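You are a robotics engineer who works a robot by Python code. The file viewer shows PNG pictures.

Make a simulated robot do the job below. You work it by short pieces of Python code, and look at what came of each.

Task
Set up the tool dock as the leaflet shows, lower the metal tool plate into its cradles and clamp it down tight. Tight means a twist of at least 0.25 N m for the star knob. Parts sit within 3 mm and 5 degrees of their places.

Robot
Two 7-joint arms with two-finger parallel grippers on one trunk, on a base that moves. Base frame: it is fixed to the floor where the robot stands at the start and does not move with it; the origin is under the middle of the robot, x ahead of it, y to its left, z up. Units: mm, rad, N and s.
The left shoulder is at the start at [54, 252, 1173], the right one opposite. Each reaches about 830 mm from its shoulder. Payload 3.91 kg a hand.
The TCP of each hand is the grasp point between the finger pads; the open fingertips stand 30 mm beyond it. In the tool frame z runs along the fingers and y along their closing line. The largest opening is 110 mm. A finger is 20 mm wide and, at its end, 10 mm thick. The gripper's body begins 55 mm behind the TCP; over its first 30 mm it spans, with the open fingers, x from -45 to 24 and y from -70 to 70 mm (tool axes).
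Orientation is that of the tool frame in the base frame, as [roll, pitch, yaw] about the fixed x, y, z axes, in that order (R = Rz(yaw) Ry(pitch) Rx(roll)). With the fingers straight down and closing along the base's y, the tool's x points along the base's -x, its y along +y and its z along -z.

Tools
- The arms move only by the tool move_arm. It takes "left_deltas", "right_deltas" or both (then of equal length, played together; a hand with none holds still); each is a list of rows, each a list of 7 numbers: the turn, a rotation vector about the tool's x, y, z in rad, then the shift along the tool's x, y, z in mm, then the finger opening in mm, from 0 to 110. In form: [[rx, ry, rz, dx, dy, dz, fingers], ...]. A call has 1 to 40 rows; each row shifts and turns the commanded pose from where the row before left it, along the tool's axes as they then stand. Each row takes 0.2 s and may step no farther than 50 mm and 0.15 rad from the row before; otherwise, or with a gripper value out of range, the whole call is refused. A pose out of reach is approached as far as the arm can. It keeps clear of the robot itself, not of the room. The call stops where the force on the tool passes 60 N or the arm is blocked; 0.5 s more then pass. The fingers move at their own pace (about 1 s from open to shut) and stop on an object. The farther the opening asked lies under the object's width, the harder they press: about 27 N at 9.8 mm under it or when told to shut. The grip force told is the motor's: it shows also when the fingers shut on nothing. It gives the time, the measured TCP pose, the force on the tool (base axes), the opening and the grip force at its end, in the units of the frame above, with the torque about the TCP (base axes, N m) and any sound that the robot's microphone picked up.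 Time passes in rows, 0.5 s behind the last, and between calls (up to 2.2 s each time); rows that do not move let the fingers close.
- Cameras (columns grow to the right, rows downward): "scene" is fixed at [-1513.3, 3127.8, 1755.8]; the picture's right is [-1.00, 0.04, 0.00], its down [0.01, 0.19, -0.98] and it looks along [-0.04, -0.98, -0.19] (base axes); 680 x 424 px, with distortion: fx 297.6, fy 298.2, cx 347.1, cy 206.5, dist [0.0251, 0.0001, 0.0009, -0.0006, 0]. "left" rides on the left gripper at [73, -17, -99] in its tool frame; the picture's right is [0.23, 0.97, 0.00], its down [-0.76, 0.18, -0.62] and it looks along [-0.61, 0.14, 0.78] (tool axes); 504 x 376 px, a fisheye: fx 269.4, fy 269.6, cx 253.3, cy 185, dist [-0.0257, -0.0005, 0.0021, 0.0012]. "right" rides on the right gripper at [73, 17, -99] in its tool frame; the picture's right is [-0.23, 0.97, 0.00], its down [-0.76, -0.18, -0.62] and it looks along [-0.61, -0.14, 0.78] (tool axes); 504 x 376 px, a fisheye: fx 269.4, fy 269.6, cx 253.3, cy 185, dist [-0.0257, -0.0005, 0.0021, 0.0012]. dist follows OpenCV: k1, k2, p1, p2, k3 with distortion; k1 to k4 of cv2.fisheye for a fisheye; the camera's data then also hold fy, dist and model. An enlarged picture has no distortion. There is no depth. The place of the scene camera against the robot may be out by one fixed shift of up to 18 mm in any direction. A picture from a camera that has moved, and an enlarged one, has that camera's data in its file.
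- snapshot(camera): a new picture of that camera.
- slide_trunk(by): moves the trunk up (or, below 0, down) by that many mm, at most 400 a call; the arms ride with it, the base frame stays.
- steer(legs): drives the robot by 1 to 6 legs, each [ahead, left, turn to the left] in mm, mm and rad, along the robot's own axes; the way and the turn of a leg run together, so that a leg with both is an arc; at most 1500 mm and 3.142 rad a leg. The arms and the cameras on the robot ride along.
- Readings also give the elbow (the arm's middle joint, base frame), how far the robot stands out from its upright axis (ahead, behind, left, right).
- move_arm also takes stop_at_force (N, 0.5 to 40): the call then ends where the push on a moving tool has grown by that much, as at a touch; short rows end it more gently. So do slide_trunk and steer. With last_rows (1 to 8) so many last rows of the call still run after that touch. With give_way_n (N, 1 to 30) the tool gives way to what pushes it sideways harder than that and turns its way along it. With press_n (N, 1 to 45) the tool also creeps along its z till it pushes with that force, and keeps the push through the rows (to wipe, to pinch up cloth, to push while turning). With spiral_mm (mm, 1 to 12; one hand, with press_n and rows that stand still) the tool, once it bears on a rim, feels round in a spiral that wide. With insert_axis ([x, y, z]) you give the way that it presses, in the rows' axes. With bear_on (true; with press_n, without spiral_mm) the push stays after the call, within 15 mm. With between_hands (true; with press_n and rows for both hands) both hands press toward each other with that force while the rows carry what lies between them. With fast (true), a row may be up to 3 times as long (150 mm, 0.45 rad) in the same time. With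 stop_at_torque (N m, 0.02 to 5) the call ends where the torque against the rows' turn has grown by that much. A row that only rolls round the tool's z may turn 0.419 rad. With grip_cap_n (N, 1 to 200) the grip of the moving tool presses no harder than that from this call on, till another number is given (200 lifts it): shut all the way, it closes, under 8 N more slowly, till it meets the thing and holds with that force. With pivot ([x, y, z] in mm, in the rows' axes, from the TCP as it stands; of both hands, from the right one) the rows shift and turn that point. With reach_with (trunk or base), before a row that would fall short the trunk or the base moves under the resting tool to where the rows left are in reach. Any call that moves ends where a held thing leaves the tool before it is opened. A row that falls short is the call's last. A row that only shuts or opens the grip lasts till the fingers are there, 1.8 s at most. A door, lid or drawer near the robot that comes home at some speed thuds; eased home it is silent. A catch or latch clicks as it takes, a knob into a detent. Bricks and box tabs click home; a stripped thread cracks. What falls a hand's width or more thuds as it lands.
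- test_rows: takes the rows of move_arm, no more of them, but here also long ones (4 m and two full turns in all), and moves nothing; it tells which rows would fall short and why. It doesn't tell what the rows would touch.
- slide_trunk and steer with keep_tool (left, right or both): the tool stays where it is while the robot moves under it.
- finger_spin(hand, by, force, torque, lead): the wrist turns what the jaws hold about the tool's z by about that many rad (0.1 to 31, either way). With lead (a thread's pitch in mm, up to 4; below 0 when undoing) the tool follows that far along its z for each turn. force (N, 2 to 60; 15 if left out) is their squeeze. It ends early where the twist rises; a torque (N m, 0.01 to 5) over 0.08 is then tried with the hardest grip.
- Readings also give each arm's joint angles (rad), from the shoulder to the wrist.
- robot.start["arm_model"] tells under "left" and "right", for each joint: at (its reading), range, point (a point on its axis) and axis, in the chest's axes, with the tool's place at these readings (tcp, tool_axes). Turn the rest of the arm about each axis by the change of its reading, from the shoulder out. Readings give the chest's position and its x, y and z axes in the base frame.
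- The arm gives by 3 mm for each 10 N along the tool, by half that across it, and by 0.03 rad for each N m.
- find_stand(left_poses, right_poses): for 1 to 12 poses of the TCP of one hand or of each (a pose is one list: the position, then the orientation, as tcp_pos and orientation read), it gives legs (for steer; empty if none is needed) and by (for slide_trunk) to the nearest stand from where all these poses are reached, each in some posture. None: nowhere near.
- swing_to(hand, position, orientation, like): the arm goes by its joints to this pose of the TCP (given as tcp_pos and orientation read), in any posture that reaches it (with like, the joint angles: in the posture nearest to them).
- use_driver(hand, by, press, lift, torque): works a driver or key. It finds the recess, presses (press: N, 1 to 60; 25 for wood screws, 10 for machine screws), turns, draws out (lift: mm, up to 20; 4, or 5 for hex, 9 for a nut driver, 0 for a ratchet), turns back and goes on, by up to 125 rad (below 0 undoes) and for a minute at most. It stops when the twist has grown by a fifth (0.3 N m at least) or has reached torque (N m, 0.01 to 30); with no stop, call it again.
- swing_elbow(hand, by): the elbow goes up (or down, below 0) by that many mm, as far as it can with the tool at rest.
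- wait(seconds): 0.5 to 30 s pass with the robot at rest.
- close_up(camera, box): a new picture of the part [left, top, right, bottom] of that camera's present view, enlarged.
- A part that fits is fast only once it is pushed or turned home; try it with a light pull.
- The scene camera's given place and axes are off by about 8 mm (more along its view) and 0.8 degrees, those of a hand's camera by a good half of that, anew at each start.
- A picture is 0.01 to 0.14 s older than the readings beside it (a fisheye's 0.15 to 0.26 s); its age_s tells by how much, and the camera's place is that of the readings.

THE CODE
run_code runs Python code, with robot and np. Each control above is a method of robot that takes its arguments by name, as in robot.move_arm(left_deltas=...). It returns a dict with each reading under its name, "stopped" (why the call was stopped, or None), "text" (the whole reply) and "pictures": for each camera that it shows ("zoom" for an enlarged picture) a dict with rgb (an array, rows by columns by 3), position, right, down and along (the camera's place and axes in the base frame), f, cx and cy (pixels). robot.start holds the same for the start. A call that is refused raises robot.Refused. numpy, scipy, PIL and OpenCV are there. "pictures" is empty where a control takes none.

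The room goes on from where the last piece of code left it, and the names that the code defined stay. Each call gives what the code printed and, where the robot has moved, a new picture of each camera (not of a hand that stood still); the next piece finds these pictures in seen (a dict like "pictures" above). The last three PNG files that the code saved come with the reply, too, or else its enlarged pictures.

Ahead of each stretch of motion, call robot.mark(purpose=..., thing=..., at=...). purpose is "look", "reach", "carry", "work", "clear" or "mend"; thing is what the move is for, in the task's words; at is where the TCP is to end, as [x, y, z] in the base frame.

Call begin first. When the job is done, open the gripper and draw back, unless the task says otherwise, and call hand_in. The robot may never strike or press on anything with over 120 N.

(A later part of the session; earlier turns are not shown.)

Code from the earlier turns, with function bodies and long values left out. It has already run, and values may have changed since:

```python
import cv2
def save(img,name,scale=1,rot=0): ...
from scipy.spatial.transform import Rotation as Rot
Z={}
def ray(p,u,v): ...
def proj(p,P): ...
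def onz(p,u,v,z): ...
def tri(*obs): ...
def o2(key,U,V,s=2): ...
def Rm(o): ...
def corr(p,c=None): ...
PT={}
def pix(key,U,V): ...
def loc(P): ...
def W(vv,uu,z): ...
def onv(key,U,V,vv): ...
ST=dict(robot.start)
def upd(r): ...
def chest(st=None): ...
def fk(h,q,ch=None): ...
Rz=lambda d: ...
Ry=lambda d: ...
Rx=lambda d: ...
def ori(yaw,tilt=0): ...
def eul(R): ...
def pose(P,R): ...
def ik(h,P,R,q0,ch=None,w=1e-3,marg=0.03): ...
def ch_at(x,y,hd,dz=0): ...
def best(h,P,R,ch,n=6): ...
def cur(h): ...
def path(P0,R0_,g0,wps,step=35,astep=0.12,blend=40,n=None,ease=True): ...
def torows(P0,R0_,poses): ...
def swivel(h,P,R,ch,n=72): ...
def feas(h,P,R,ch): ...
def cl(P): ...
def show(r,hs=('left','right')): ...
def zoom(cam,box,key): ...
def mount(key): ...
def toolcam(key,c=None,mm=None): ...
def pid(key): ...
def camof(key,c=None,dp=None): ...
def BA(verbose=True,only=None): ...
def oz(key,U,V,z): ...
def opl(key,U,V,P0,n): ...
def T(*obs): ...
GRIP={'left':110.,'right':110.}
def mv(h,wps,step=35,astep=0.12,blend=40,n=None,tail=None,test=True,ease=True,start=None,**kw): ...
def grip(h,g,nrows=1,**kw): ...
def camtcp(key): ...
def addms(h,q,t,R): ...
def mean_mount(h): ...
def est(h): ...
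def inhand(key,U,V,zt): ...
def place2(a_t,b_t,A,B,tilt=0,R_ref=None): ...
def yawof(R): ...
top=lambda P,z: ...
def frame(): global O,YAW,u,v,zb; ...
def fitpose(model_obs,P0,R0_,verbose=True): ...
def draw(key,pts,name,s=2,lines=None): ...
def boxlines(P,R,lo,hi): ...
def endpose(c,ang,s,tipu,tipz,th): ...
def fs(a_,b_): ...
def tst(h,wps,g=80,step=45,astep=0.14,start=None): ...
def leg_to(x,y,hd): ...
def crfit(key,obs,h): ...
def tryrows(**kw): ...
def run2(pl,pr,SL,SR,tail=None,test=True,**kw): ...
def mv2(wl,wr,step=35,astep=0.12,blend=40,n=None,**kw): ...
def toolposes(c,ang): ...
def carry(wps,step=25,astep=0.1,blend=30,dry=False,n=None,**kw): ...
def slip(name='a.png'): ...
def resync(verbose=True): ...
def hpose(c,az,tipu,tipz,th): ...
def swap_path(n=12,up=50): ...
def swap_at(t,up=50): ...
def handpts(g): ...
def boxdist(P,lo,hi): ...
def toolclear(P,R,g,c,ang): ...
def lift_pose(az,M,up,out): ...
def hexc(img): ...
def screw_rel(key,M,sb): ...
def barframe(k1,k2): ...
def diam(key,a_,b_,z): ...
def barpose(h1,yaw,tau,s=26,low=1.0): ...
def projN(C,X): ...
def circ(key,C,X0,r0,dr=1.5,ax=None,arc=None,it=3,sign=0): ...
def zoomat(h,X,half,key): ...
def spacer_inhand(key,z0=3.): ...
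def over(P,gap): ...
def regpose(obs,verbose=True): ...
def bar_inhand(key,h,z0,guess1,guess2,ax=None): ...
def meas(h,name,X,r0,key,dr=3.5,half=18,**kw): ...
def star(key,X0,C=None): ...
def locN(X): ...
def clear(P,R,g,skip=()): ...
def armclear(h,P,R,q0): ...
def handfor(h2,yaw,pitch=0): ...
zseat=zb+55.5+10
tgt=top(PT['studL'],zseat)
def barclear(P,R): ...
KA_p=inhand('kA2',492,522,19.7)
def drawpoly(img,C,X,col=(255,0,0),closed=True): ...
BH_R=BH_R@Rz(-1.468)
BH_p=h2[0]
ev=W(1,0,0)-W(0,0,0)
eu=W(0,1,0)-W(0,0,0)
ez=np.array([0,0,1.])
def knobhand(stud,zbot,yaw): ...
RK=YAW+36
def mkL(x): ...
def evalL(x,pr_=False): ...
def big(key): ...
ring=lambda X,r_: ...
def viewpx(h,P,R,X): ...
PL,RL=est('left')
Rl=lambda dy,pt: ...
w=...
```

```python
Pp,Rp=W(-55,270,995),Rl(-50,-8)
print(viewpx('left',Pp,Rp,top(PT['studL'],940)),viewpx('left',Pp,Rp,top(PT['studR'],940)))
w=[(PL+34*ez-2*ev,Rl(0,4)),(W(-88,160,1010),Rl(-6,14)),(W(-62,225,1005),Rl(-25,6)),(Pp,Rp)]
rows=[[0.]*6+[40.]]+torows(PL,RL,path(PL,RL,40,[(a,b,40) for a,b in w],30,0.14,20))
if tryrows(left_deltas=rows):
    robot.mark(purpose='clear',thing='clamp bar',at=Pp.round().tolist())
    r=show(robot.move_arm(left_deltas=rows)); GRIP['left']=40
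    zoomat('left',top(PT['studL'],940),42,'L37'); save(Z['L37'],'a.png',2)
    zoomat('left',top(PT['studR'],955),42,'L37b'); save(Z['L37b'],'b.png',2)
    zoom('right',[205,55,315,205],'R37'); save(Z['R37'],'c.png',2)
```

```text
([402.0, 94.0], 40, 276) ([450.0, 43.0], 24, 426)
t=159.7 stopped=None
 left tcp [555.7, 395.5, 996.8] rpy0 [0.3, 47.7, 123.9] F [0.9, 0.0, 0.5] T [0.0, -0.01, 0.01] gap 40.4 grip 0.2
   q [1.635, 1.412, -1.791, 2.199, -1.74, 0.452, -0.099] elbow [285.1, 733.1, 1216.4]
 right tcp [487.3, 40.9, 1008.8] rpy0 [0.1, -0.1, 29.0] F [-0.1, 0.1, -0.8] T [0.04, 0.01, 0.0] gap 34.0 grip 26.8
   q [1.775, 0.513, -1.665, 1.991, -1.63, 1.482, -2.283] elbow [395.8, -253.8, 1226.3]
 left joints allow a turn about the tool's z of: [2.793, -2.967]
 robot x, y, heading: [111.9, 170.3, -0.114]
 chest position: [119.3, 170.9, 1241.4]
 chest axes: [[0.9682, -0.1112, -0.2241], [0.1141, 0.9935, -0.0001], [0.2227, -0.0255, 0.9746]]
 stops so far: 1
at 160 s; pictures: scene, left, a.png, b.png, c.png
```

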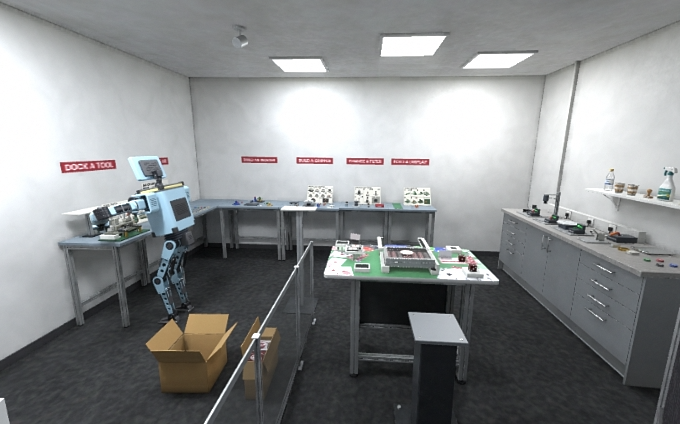

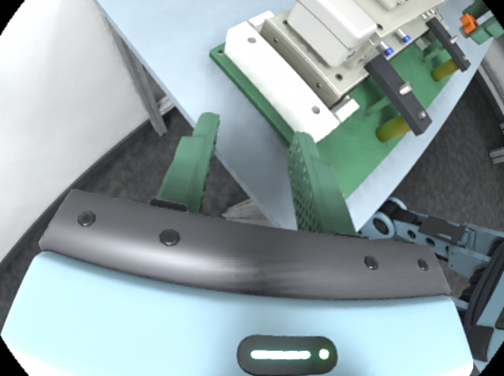

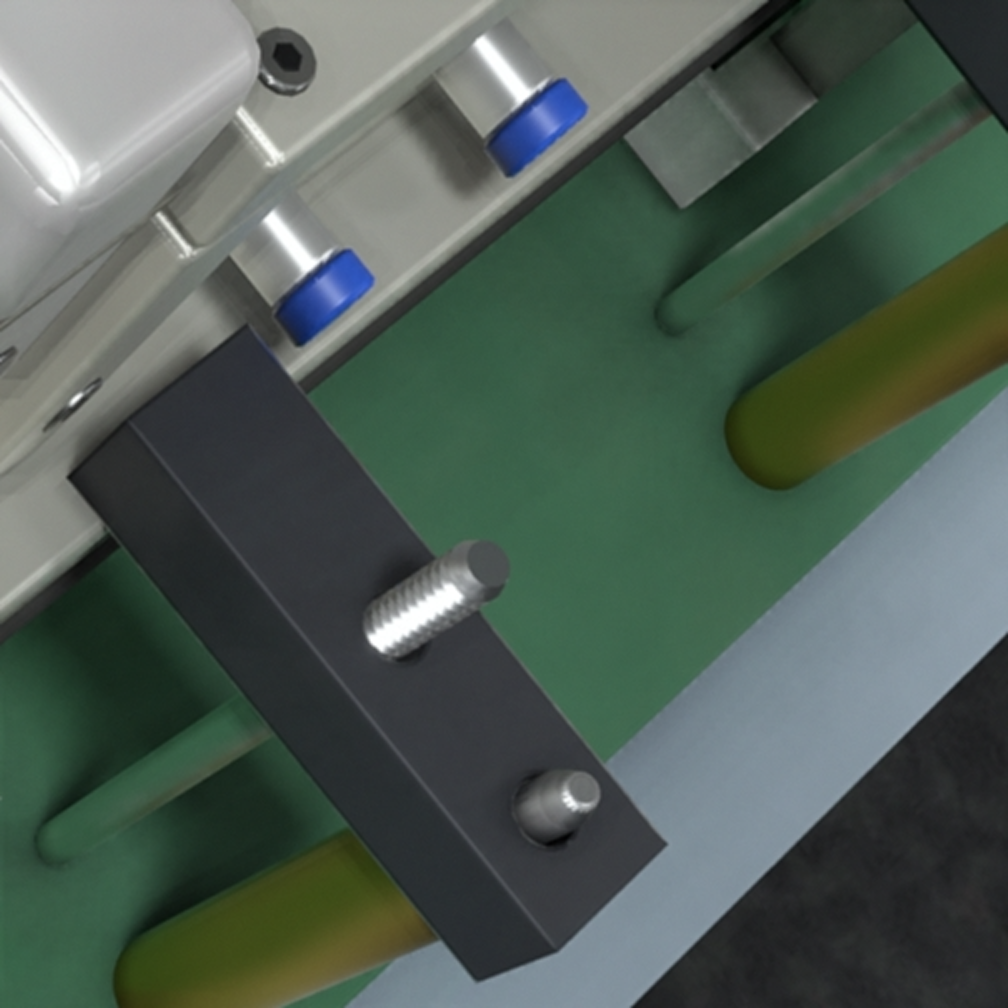

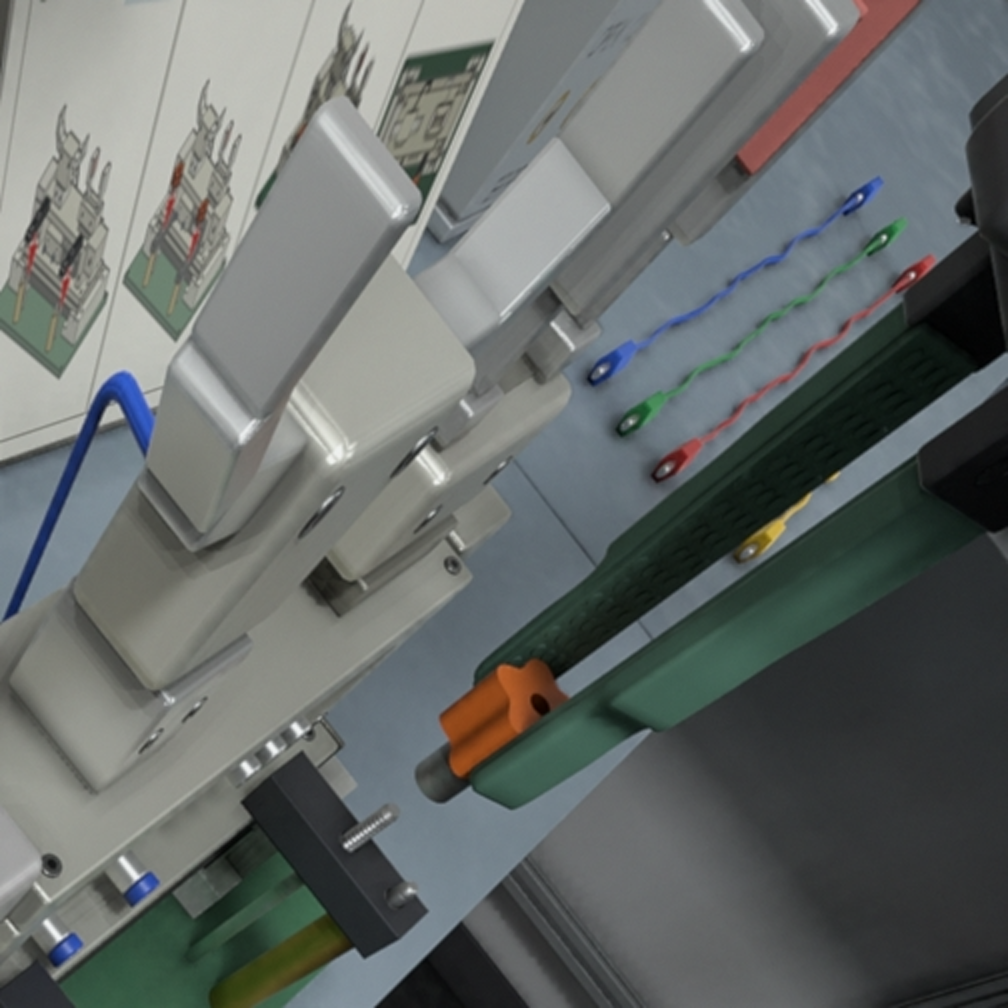

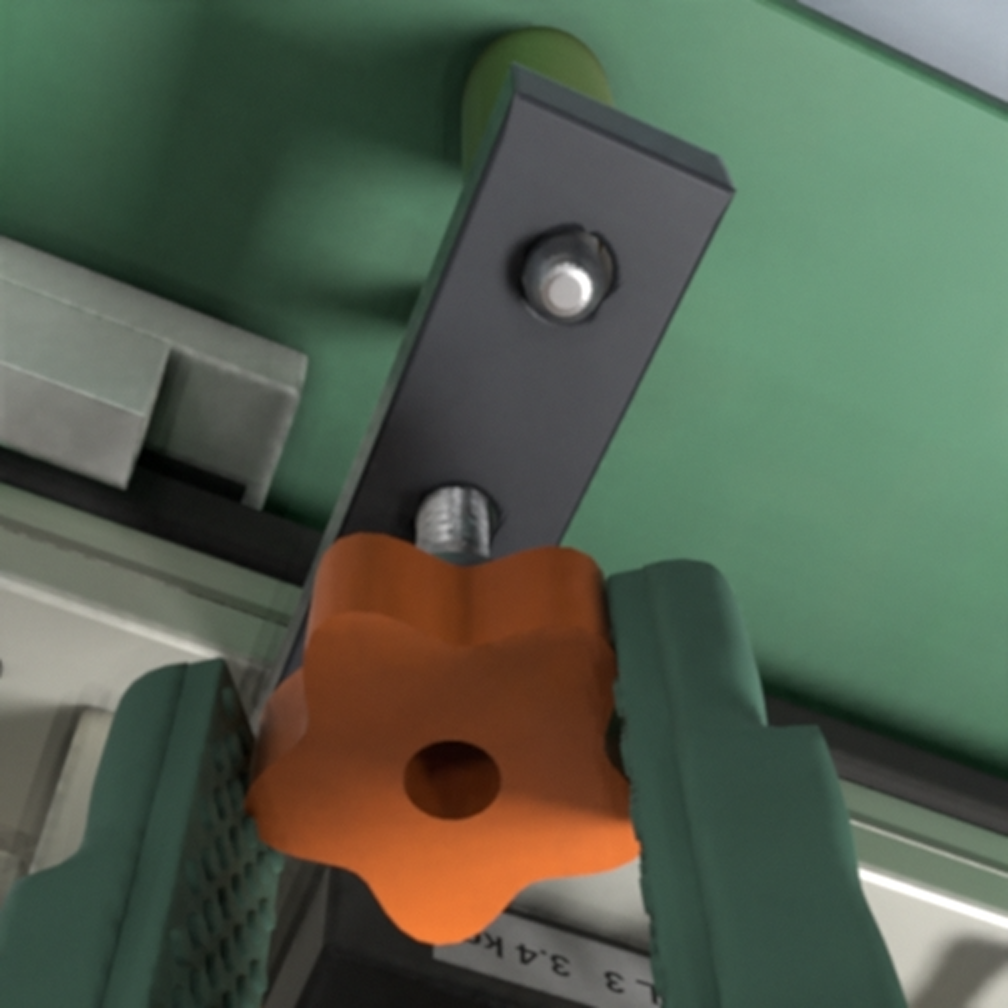

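```python
PR,RR=est('right'); C=camof('R37')
kc=circ('R37',toolcam('R37'),KA_p,4.3,1.0); print('knob in hand',kc)
K=PR+RR@kc[0]; print('knob top',loc(K)-loc(PT['studR']))
pin=circ('R37',C,PT['pinR'],2.0,1.2); print('pin',loc(pin[0])-loc(PT['pinR']),pin[1:], loc(oz('R37',565,293,PT['pinR'][2]))-loc(PT['pinR']))
img=big('R37'); drawpoly(img,C,ring(PT['pinR'],2.0)); drawpoly(img,C,ring(top(PT['studR'],zseat),4)); drawpoly(img,C,ring(PT['studR'],4),(0,255,255)); drawpoly(img,C,ring(K,4.3),(0,255,0)); drawpoly(img,C,ring(K-24.6*ez,6),(0,255,0)); drawpoly(img,C,ring(top(PT['pinR'],zseat),4));save(img,'a.png')
zoom('left',[438,10,482,54],'L38'); img=big('L38'); C=camof('L38')
drawpoly(img,C,ring(PT['pinR'],2.0)); drawpoly(img,C,ring(top(PT['studR'],zseat),4)); drawpoly(img,C,ring(PT['studR'],3)); drawpoly(img,C,ring(K,4.3),(0,255,0)); drawpoly(img,C,ring(K-24.6*ez,7),(0,255,0)); save(img,'b.png')
```

```text
knob in hand (array([-1.45,  1.09, 19.7 ]), 4.27, 0.02, 72)
knob top [-0.08 -0.02 38.23]
pin [0.14 0.34 0.  ] (2.14, 0.1, 66) [ 0.59 -0.04  0.  ]
at 160 s; pictures: a.png, b.png
```

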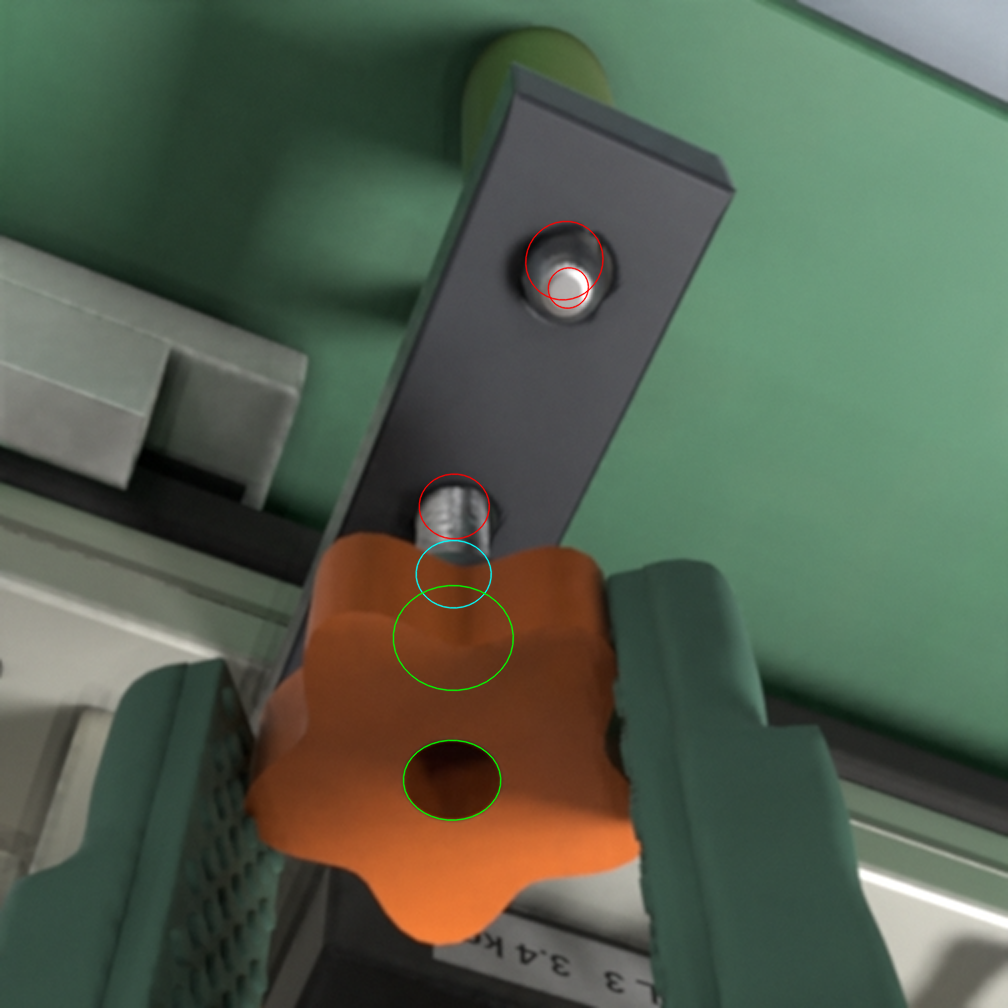

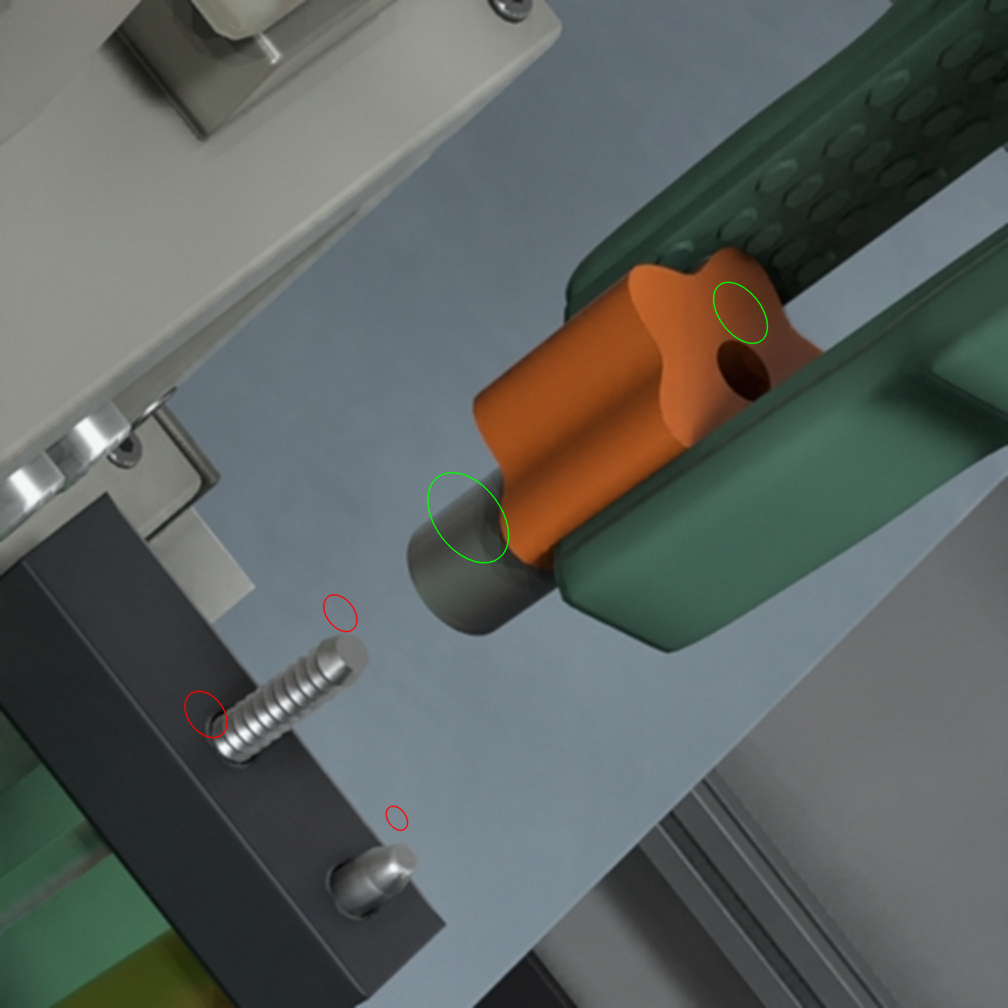

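```python
KA_p=kc[0]; sR=PT['studR']+0.55*ev+0.1*eu
w=[knobhand(sR,957,RK),knobhand(sR,938,RK)]
robot.mark(purpose='carry',thing='star knob',at=knobhand(sR,950,RK)[0].round().tolist())
r=mv('right',w,step=2.5,blend=1,stop_at_force=4)
PR,RR=est('right'); print(PR,loc(PR+RR@KA_p)-loc(sR)-[0,0,24.6])
zoom('left',[438,10,482,54],'L39'); save(Z['L39'],'a.png',2)
zoom('right',[205,55,315,205],'R39'); save(Z['R39'],'b.png',2)
```

```text
t=162.5 stopped=stopped in row 12 (right hand): the force on the tool changed by as much as was asked; the commanded pose now lies on the row's line, as far along as the tool got
 right tcp [488.0, 41.0, 989.9] rpy0 [0.0, -0.1, 29.7] F [-0.1, 0.3, -0.1] T [0.01, -0.01, 0.05] gap 33.9 grip 27.1
   q [1.742, 0.51, -1.688, 1.981, -1.674, 1.456, -2.293] elbow [396.9, -253.0, 1215.2]
 right joints allow a turn about the tool's z of: [5.411, -0.698]
 robot x, y, heading: [111.9, 170.3, -0.114]
 chest position: [119.3, 170.8, 1241.3]
 chest axes: [[0.9682, -0.1112, -0.2242], [0.1141, 0.9935, 0.0], [0.2227, -0.0256, 0.9745]]
 stops so far: 1
 stopped in row 12 (right hand): the force on the tool changed by as much as was asked; the commanded pose now lies on the row's line, as far along as the tool got
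[487.96  40.85 989.26] [-0.03  0.58 -6.97]
at 163 s; pictures: scene, right, a.png, b.png
```

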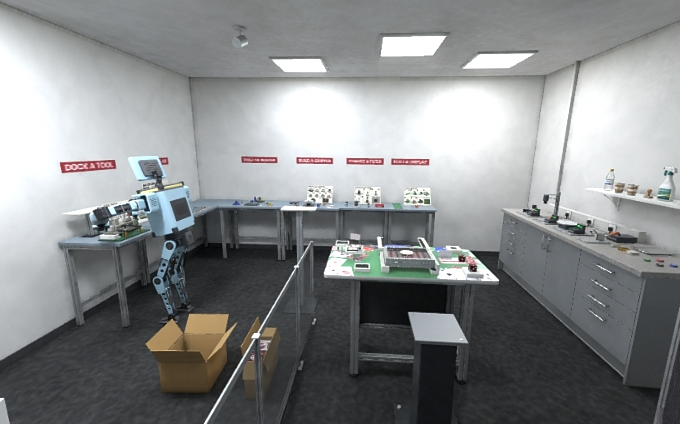

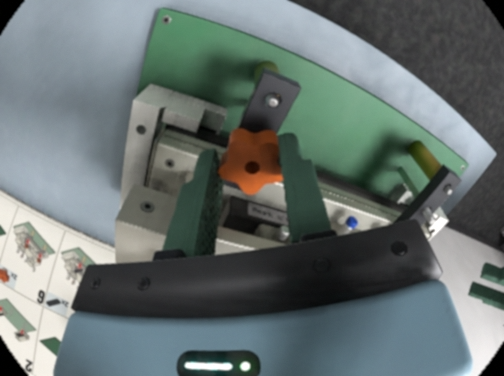

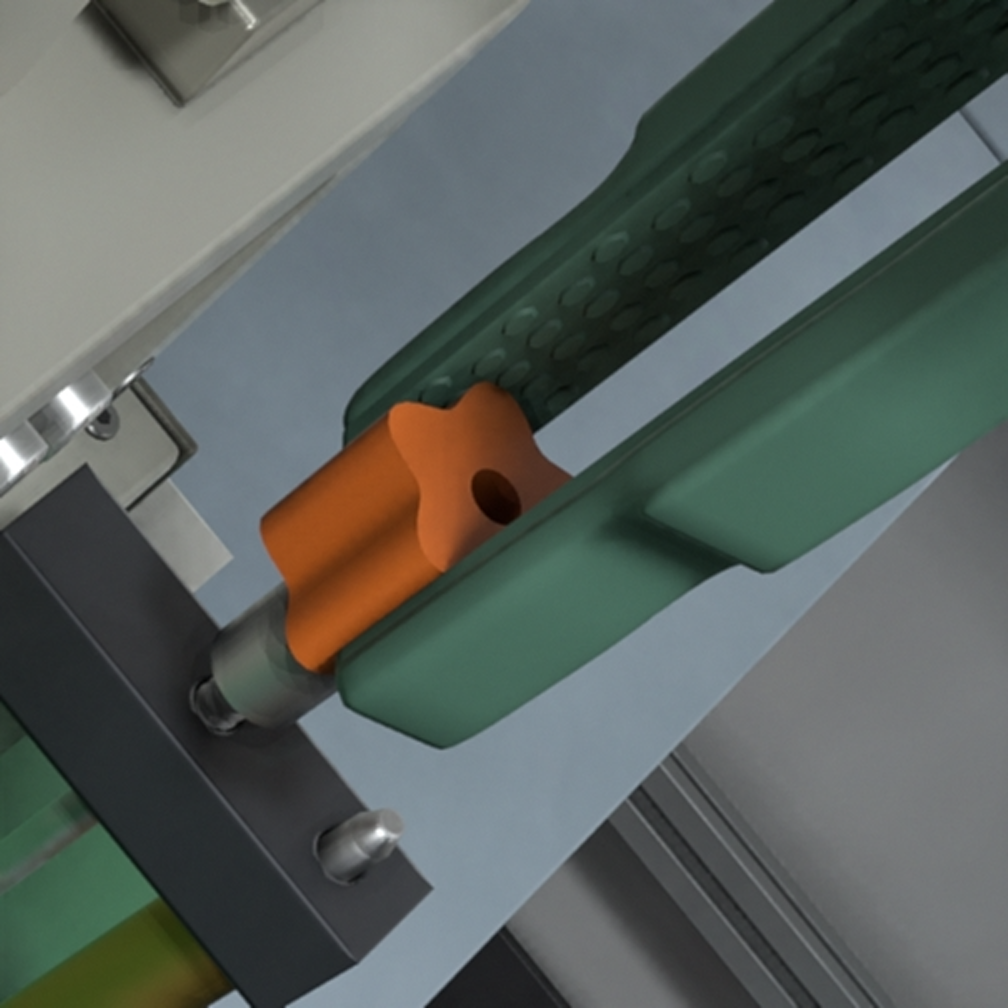

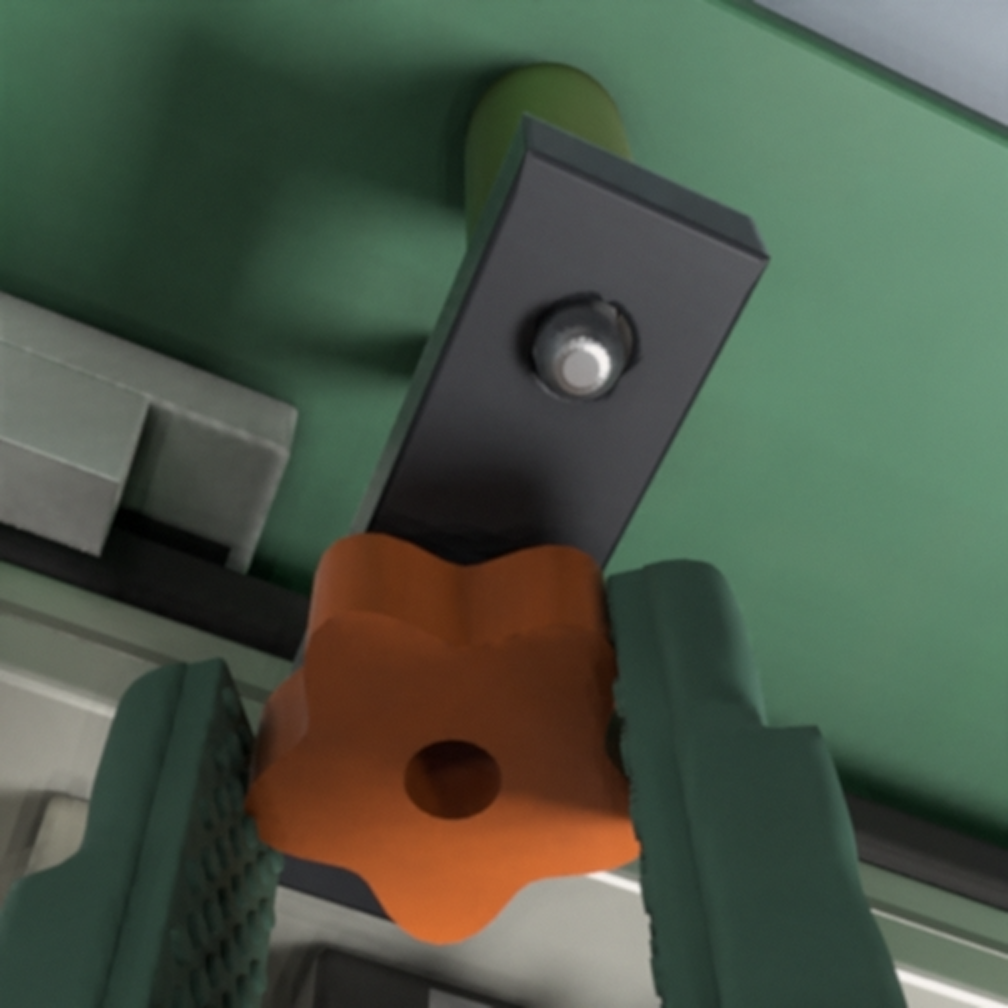

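```python
robot.mark(purpose='work',thing='star knob',at=(PR-2*ez).round().tolist())
rows=[[0,0,1.2566/9,0,0,(0.7 if i<2 else 0.03),0] for i in range(9)]
r=show(robot.move_arm(right_deltas=rows,pivot=[float(KA_p[0]),float(KA_p[1]),0.],stop_at_torque=0.2),('right',))
PR,RR=est('right'); print(PR,loc(PR+RR@KA_p)-loc(sR)-[0,0,24.6])
zoom('left',[438,10,482,54],'L40'); save(Z['L40'],'a.png',2)
zoom('right',[205,55,315,205],'R40'); save(Z['R40'],'b.png',2)
```

```text
t=164.7 stopped=None
 right tcp [486.2, 43.7, 989.5] rpy0 [-0.1, 0.1, -42.8] F [-3.7, -1.8, 0.6] T [0.04, 0.0, 0.03] gap 33.9 grip 26.8
   q [1.702, 0.508, -1.642, 1.983, -1.696, 1.496, -1.026] elbow [395.2, -246.5, 1206.5]
 right joints allow a turn about the tool's z of: [4.014, -1.92]
 robot x, y, heading: [111.9, 170.3, -0.114]
 chest position: [119.2, 170.5, 1241.0]
 chest axes: [[0.9679, -0.1111, -0.2253], [0.1141, 0.9935, 0.0002], [0.2238, -0.0259, 0.9743]]
 stops so far: 1
[485.97  41.19 990.05] [-0.74 -1.07 -6.18]
at 165 s; pictures: scene, right, a.png, b.png
```

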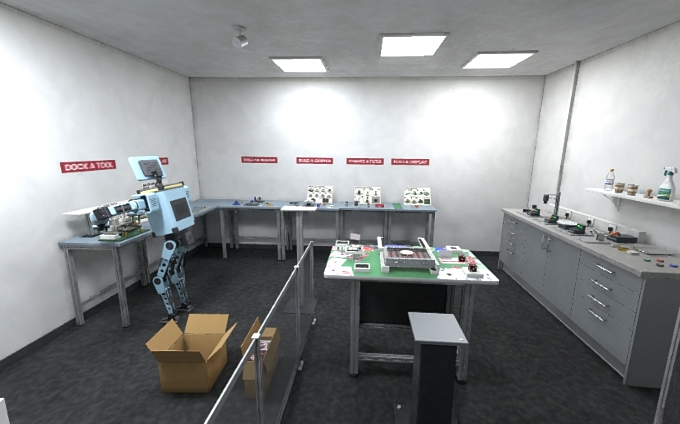

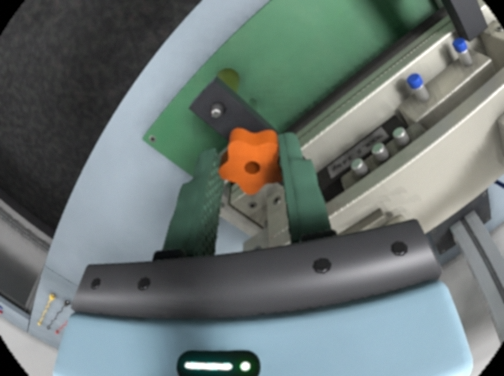

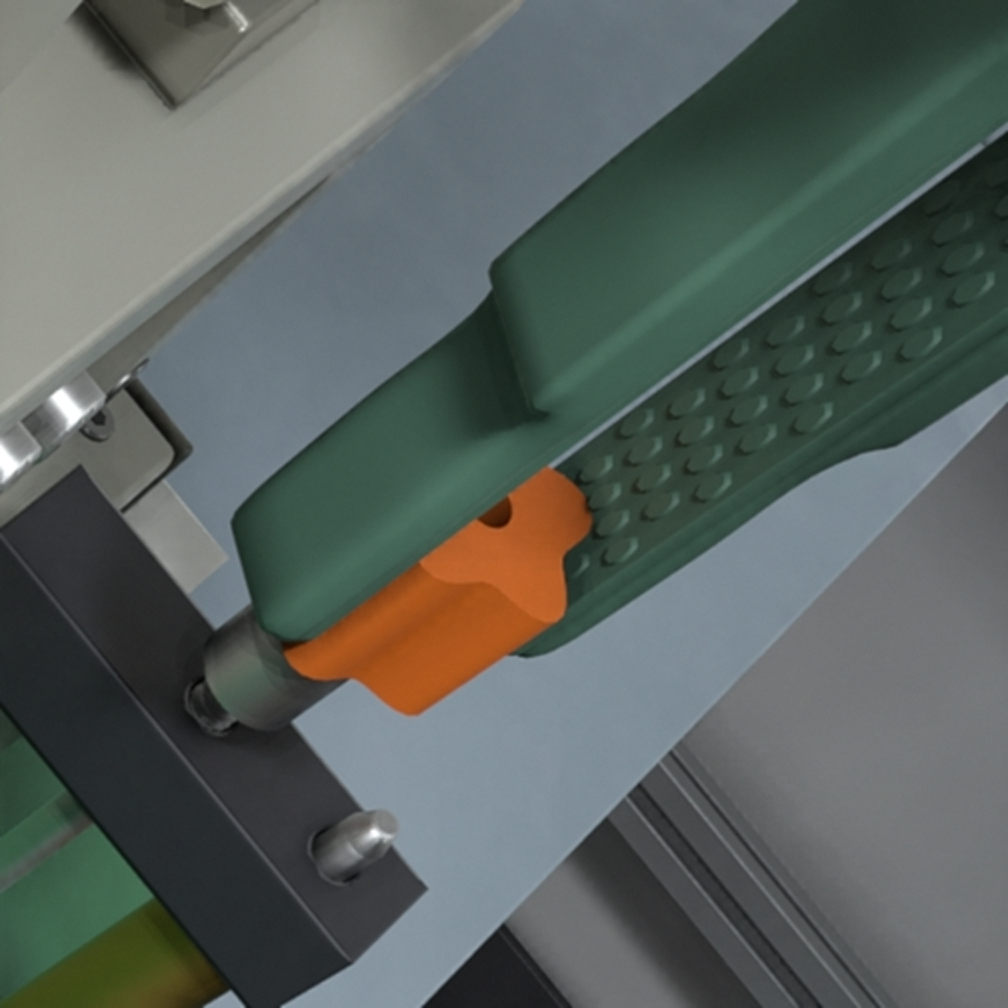

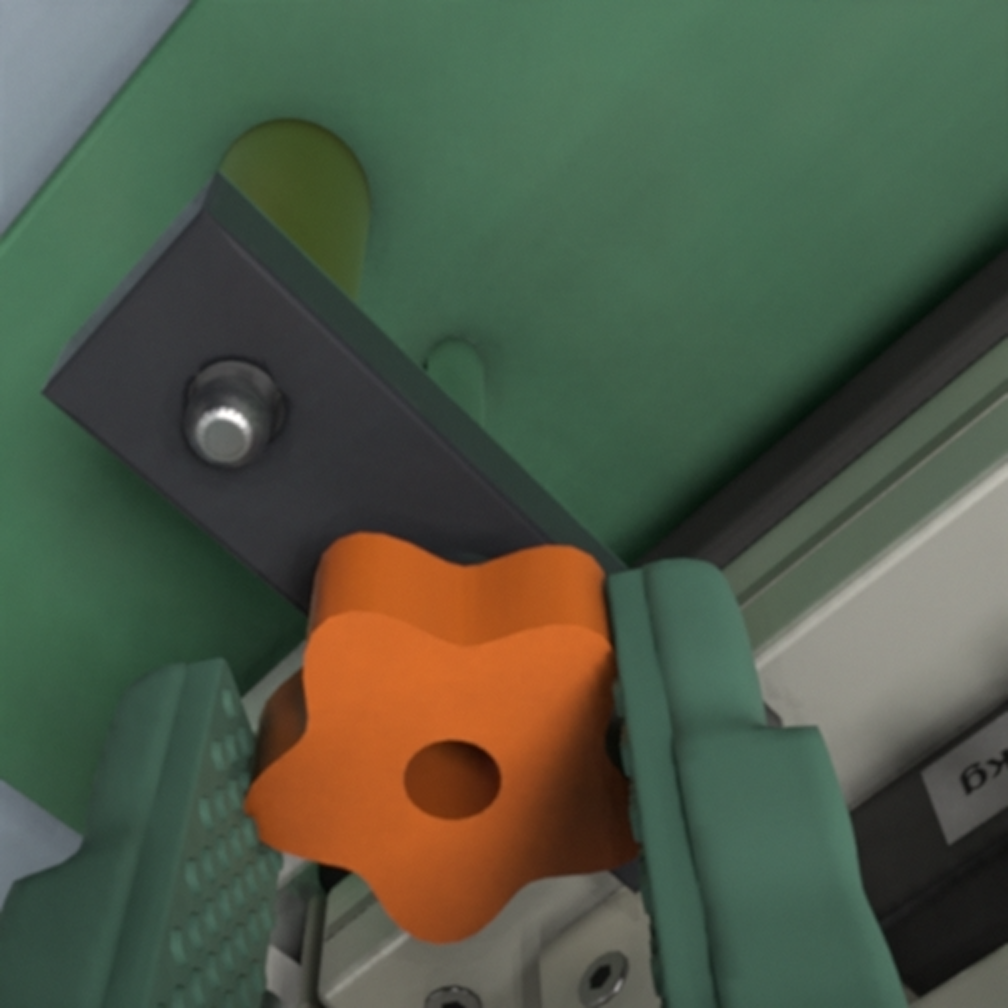

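```python
sh=np.array([KA_p[0],KA_p[1]*0.7,0])+RR.T@np.array([-0.5,-0.25,-0.5])
rows=[[0,0,0,float(sh[0]),float(sh[1]),float(sh[2]),44.]]+[[0,0,0,0,0,0,44.]]+[[0,0,-0.4188,0,0,0,44.]]*3
r=show(robot.move_arm(right_deltas=rows),('right',)); GRIP['right']=44
r=robot.finger_spin(hand='right',by=2.5,force=15,torque=0.35,lead=1.25); print(r['text']); show(r,('right',))
zoom('left',[438,10,482,54],'L41'); save(Z['L41'],'a.png',2)
zoom('right',[205,55,315,205],'R41'); save(Z['R41'],'b.png',2)
```

```text
t=166.0 stopped=None
 right tcp [487.0, 42.2, 988.1] rpy0 [0.1, -0.1, 29.8] F [-0.4, 0.5, -0.3] T [-0.02, 0.0, -0.03] gap 44.0 grip 0.0
   q [1.742, 0.504, -1.693, 1.976, -1.674, 1.452, -2.293] elbow [396.3, -246.7, 1219.5]
 right joints allow a turn about the tool's z of: [5.411, -0.698]
 robot x, y, heading: [111.9, 170.3, -0.114]
 chest position: [119.5, 170.9, 1241.1]
 chest axes: [[0.968, -0.1112, -0.2252], [0.1141, 0.9935, -0.0001], [0.2237, -0.0256, 0.9743]]
 stops so far: 1
time_s: 173.2
left_tcp_pos: [555.6, 394.0, 994.8]
left_orientation: [3.135, -0.831, -0.983]
left_ft_force: [-0.3, 0.7, -0.9]
left_mean force: [0.01, 0.02, -0.02]
left_torque: [0.0, -0.02, 0.01]
left_finger_gap: 40.4
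left_gripper_force: 0.0
left_joint angles: [1.635, 1.41, -1.789, 2.201, -1.745, 0.456, -0.094]
left_elbow: [285.1, 733.1, 1216.4]
right_tcp_pos: [487.2, 43.4, 987.8]
right_orientation: [3.141, 0.0, 1.158]
right_ft_force: [-0.3, -0.3, -0.6]
right_mean force: [-0.15, 0.06, 0.08]
right_torque: [0.04, 0.02, -0.02]
right_finger_gap: 53.8
right_gripper_force: 0.0
right_joint angles: [1.503, 0.499, -1.424, 1.981, -1.808, 1.676, 0.176]
right_elbow: [387.4, -247.6, 1153.8]
trunk travel left (down, up): [-490.0, 24.0]
robot x, y, heading: [111.9, 170.3, -0.114]
stands out: [454.0, 280.0, 645.0, 449.0]
chest position: [119.5, 170.7, 1241.2]
chest axes: [[0.968, -0.1112, -0.2248], [0.1141, 0.9935, 0.0], [0.2234, -0.0257, 0.9744]]
stops so far: 1
fingers rolled: 2.496
strokes: 2
t=173.2 stopped=None
 right tcp [487.2, 43.4, 987.8] rpy0 [0.0, 0.0, -113.7] F [-0.3, -0.3, -0.6] T [0.04, 0.02, -0.02] gap 53.8 grip 0.0
   q [1.503, 0.499, -1.424, 1.981, -1.808, 1.676, 0.176] elbow [387.4, -247.6, 1153.8]
 robot x, y, heading: [111.9, 170.3, -0.114]
 chest position: [119.5, 170.7, 1241.2]
 chest axes: [[0.968, -0.1112, -0.2248], [0.1141, 0.9935, 0.0], [0.2234, -0.0257, 0.9744]]
 stops so far: 1
 fingers rolled: 2.496
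 strokes: 2
at 173 s; pictures: scene, right, a.png, b.png
```

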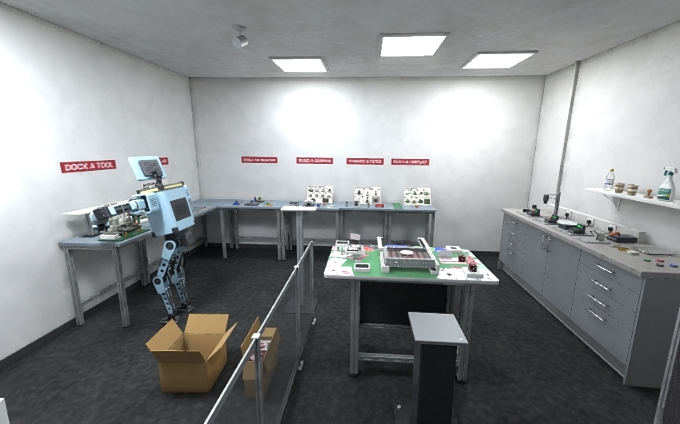

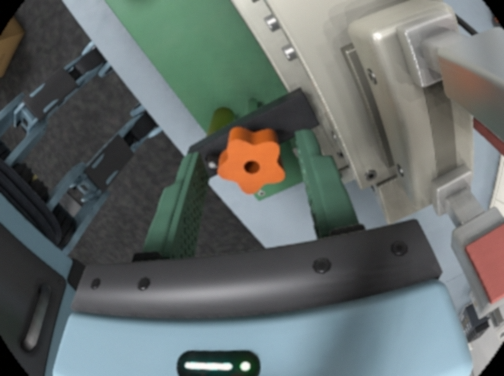

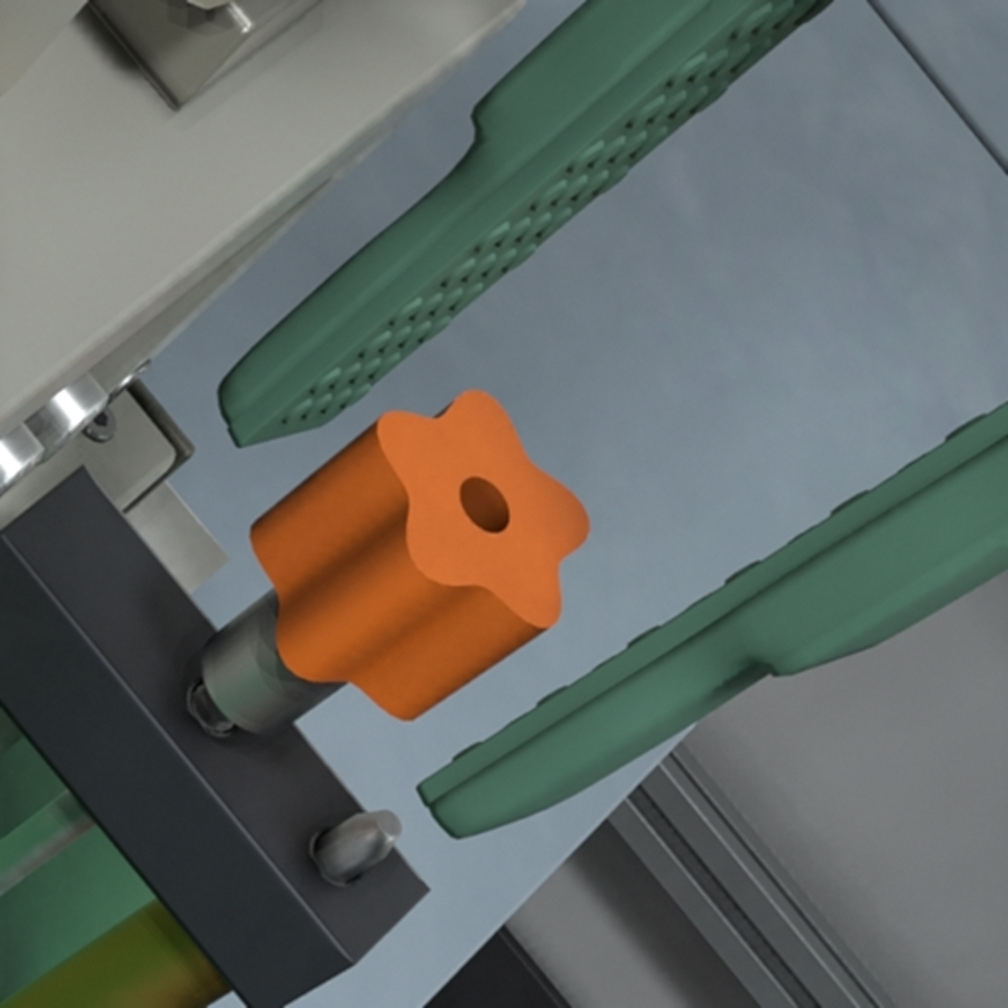

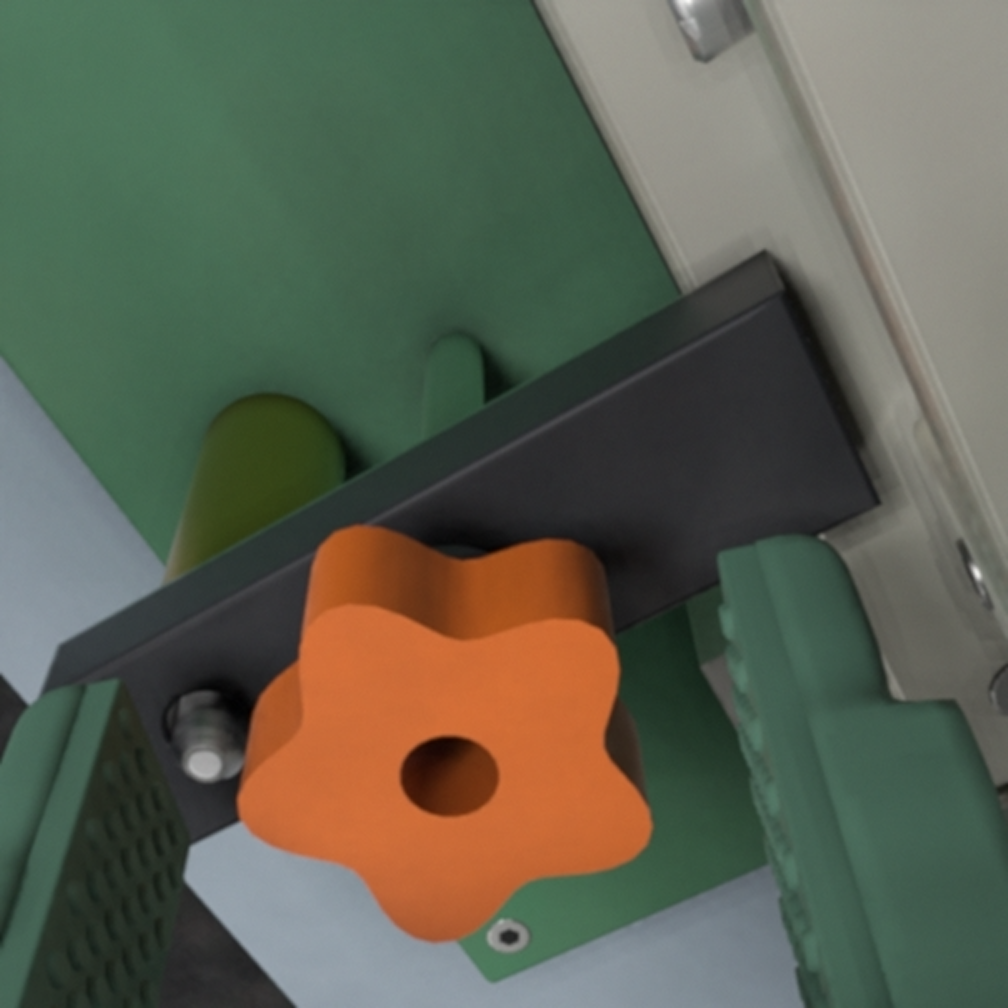

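```python
def camshift(key,X,U,V):
    C=dict(camof(key)); o,d=ray(C,*pix(key,U,V)); d=d/np.linalg.norm(d); e=np.array(X)-o; e/=np.linalg.norm(e)
    Rr=Rot.from_rotvec(np.cross(d,e)).as_matrix()
    for k in('right','down','along'): C[k]=Rr@C[k]
    return C
def zon(C,key,X,U,V):
    zs=np.arange(920,1000,0.05); uv=(projN(C,np.array([top(X,z) for z in zs]))+0.5)*2-0.5; d=np.linalg.norm(uv-[U,V],axis=1); i=d.argmin(); return round(zs[i],2),round(d[i],1)
C=camshift('L38',PT['pinR'],404,860)
print('stud tip',zon(C,'L38',PT['studR'],350,657),'hole',zon(C,'L38',PT['studR'],233,739),'pinhole',zon(C,'L38',PT['pinR'],354,893))
C=camshift('L41',PT['pinR'],388,827)
zt=zon(C,'L41',PT['studR'],484,505); print('knob top',zt,'hole',zon(C,'L41',PT['studR'],214,709))
img=big('L41')
for z,r_,c in((zt[0],4.3,(0,255,0)),(941.5,8,(255,0,0)),(938,4.5,(0,255,255))): drawpoly(img,C,ring(top(PT['studR'],z),r_),c)
save(cv2.resize(img[400:900,100:600],None,fx=2,fy=2,interpolation=cv2.INTER_CUBIC),'a.png')
```

```text
stud tip (np.float64(952.1), np.float64(1.4)) hole (np.float64(938.3), np.float64(1.8)) pinhole (np.float64(938.0), np.float64(1.4))
knob top (np.float64(968.3), np.float64(3.2)) hole (np.float64(937.85), np.float64(1.7))
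at 173 s; pictures: a.png
```

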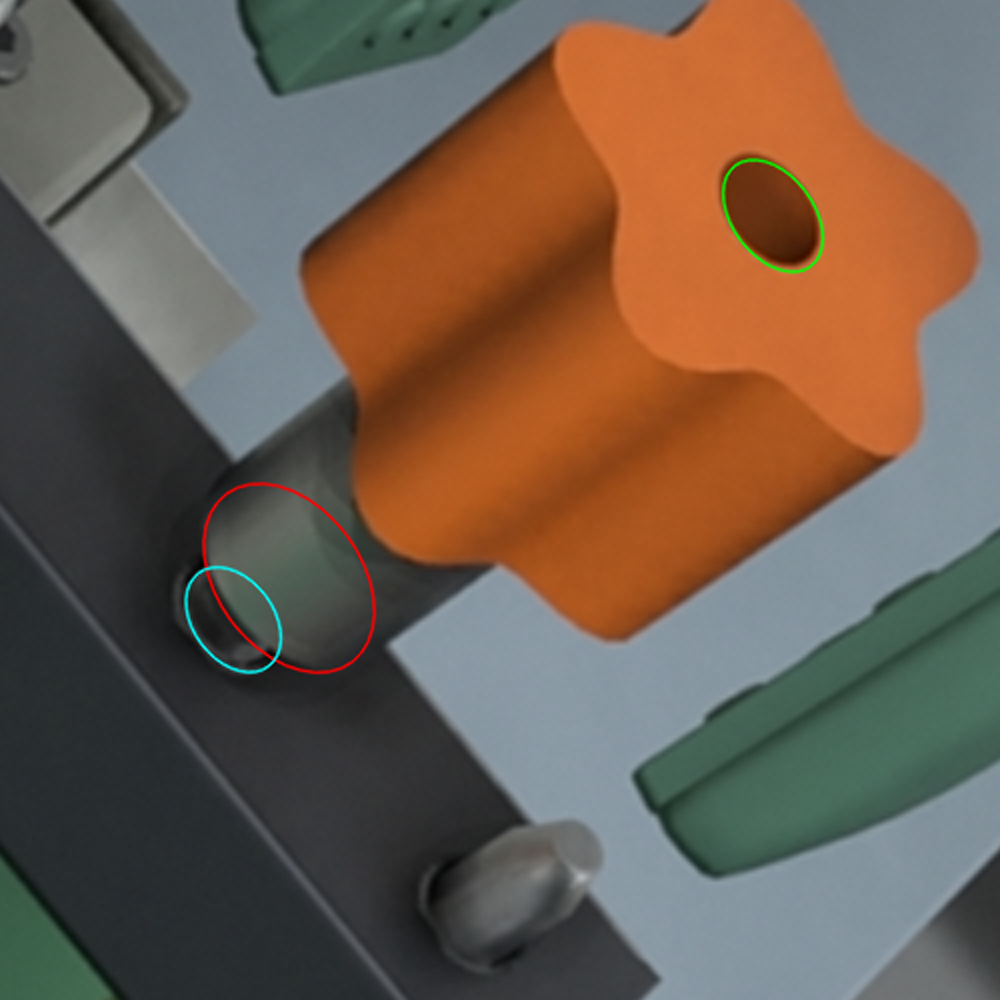

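```python
def knobz(key,ref='L41',box=(438,10,482,54),pinw=(790,890,305,410),X=None,pin=None,pinpx=(388,827),z0=966):
    X=PT['studR'] if X is None else X; pin=PT['pinR'] if pin is None else pin
    zoom('left',list(box),key); a=big(key); b=big(ref); t=b[pinw[0]:pinw[1],pinw[2]:pinw[3]]
    m=cv2.matchTemplate(a,t,cv2.TM_SQDIFF); _,_,lo,_=cv2.minMaxLoc(m); du,dv=lo[0]-pinw[2],lo[1]-pinw[0]
    C=camshift(key,pin,pinpx[0]+du,pinpx[1]+dv)
    uv=(projN(C,top(X,z0)[None])[0]+0.5)*2-0.5; A=a.astype(float)
    org=(A[...,0]>1.5*A[...,1])&(A[...,0]>40); yy,xx=np.mgrid[:1008,:1008]; near=np.hypot(xx-uv[0],yy-uv[1])<70
    topv=np.percentile(A[...,0][org&near],70); msk=(org&near&(A[...,0]<0.66*topv)).astype(np.uint8)
    n_,lab,st,cen=cv2.connectedComponentsWithStats(msk); i=1+np.argmin([np.hypot(*(cen[j]-uv))+(1e3 if st[j,4]<500 else 0) for j in range(1,n_)])
    return zon(C,key,X,*cen[i]),cen[i].round(),st[i,4],(du,dv)
print(knobz('L42'))
kc=circ('R41',toolcam('R41'),[-1,1,19.3],4.3,1.2); print(kc)
def stroke(n6=6,sh=(0,0,0.5),close=30.,tq=0.13,openg=43.,fwd=None):
    rows=[]
    if GRIP['right']<openg: rows+=[[0.]*6+[openg]]
    rows+=[[0,0,-0.4188,0,0,0,openg]]*n6+[[0,0,0]+[float(x) for x in sh]+[openg]]+[[0.]*6+[close]]+(fwd or [[0,0,0.4188,0,0,0,close]]*n6)
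    r=robot.move_arm(right_deltas=rows,stop_at_torque=tq); GRIP['right']=close; upd(r)
    print('t',r['time_s'],r['stopped'],r['right_tcp_pos'],'yaw %.1f'%yawof(Rm(r['right_orientation'])),'F',r['right_ft_force'],'T',r['right_torque'],'gap',r['right_finger_gap'],r['right_gripper_force'],[x for x in r if 'sound' in x or 'heard' in x]); return r
GRIP['right']=54
r=stroke(sh=(0,0,0.3))
print(knobz('L43')); save(Z['L43'],'a.png',2); zoom('right',[205,55,315,205],'R43'); save(Z['R43'],'b.png',2)
```

```text
((np.float64(968.3), np.float64(3.0)), array([484., 505.]), np.int32(1890), (0, 0))
(array([-0.76,  1.  , 19.3 ]), 4.31, 0.02, 72)
t 176.9 None [488.0, 45.6, 986.9] yaw -113.5 F [0.6, 2.9, 0.7] T [0.01, 0.07, 0.06] gap 34.9 13.6 []
((np.float64(967.9), np.float64(3.0)), array([482., 508.]), np.int32(1871), (2, 0))
at 177 s; pictures: scene, right, a.png, b.png
```

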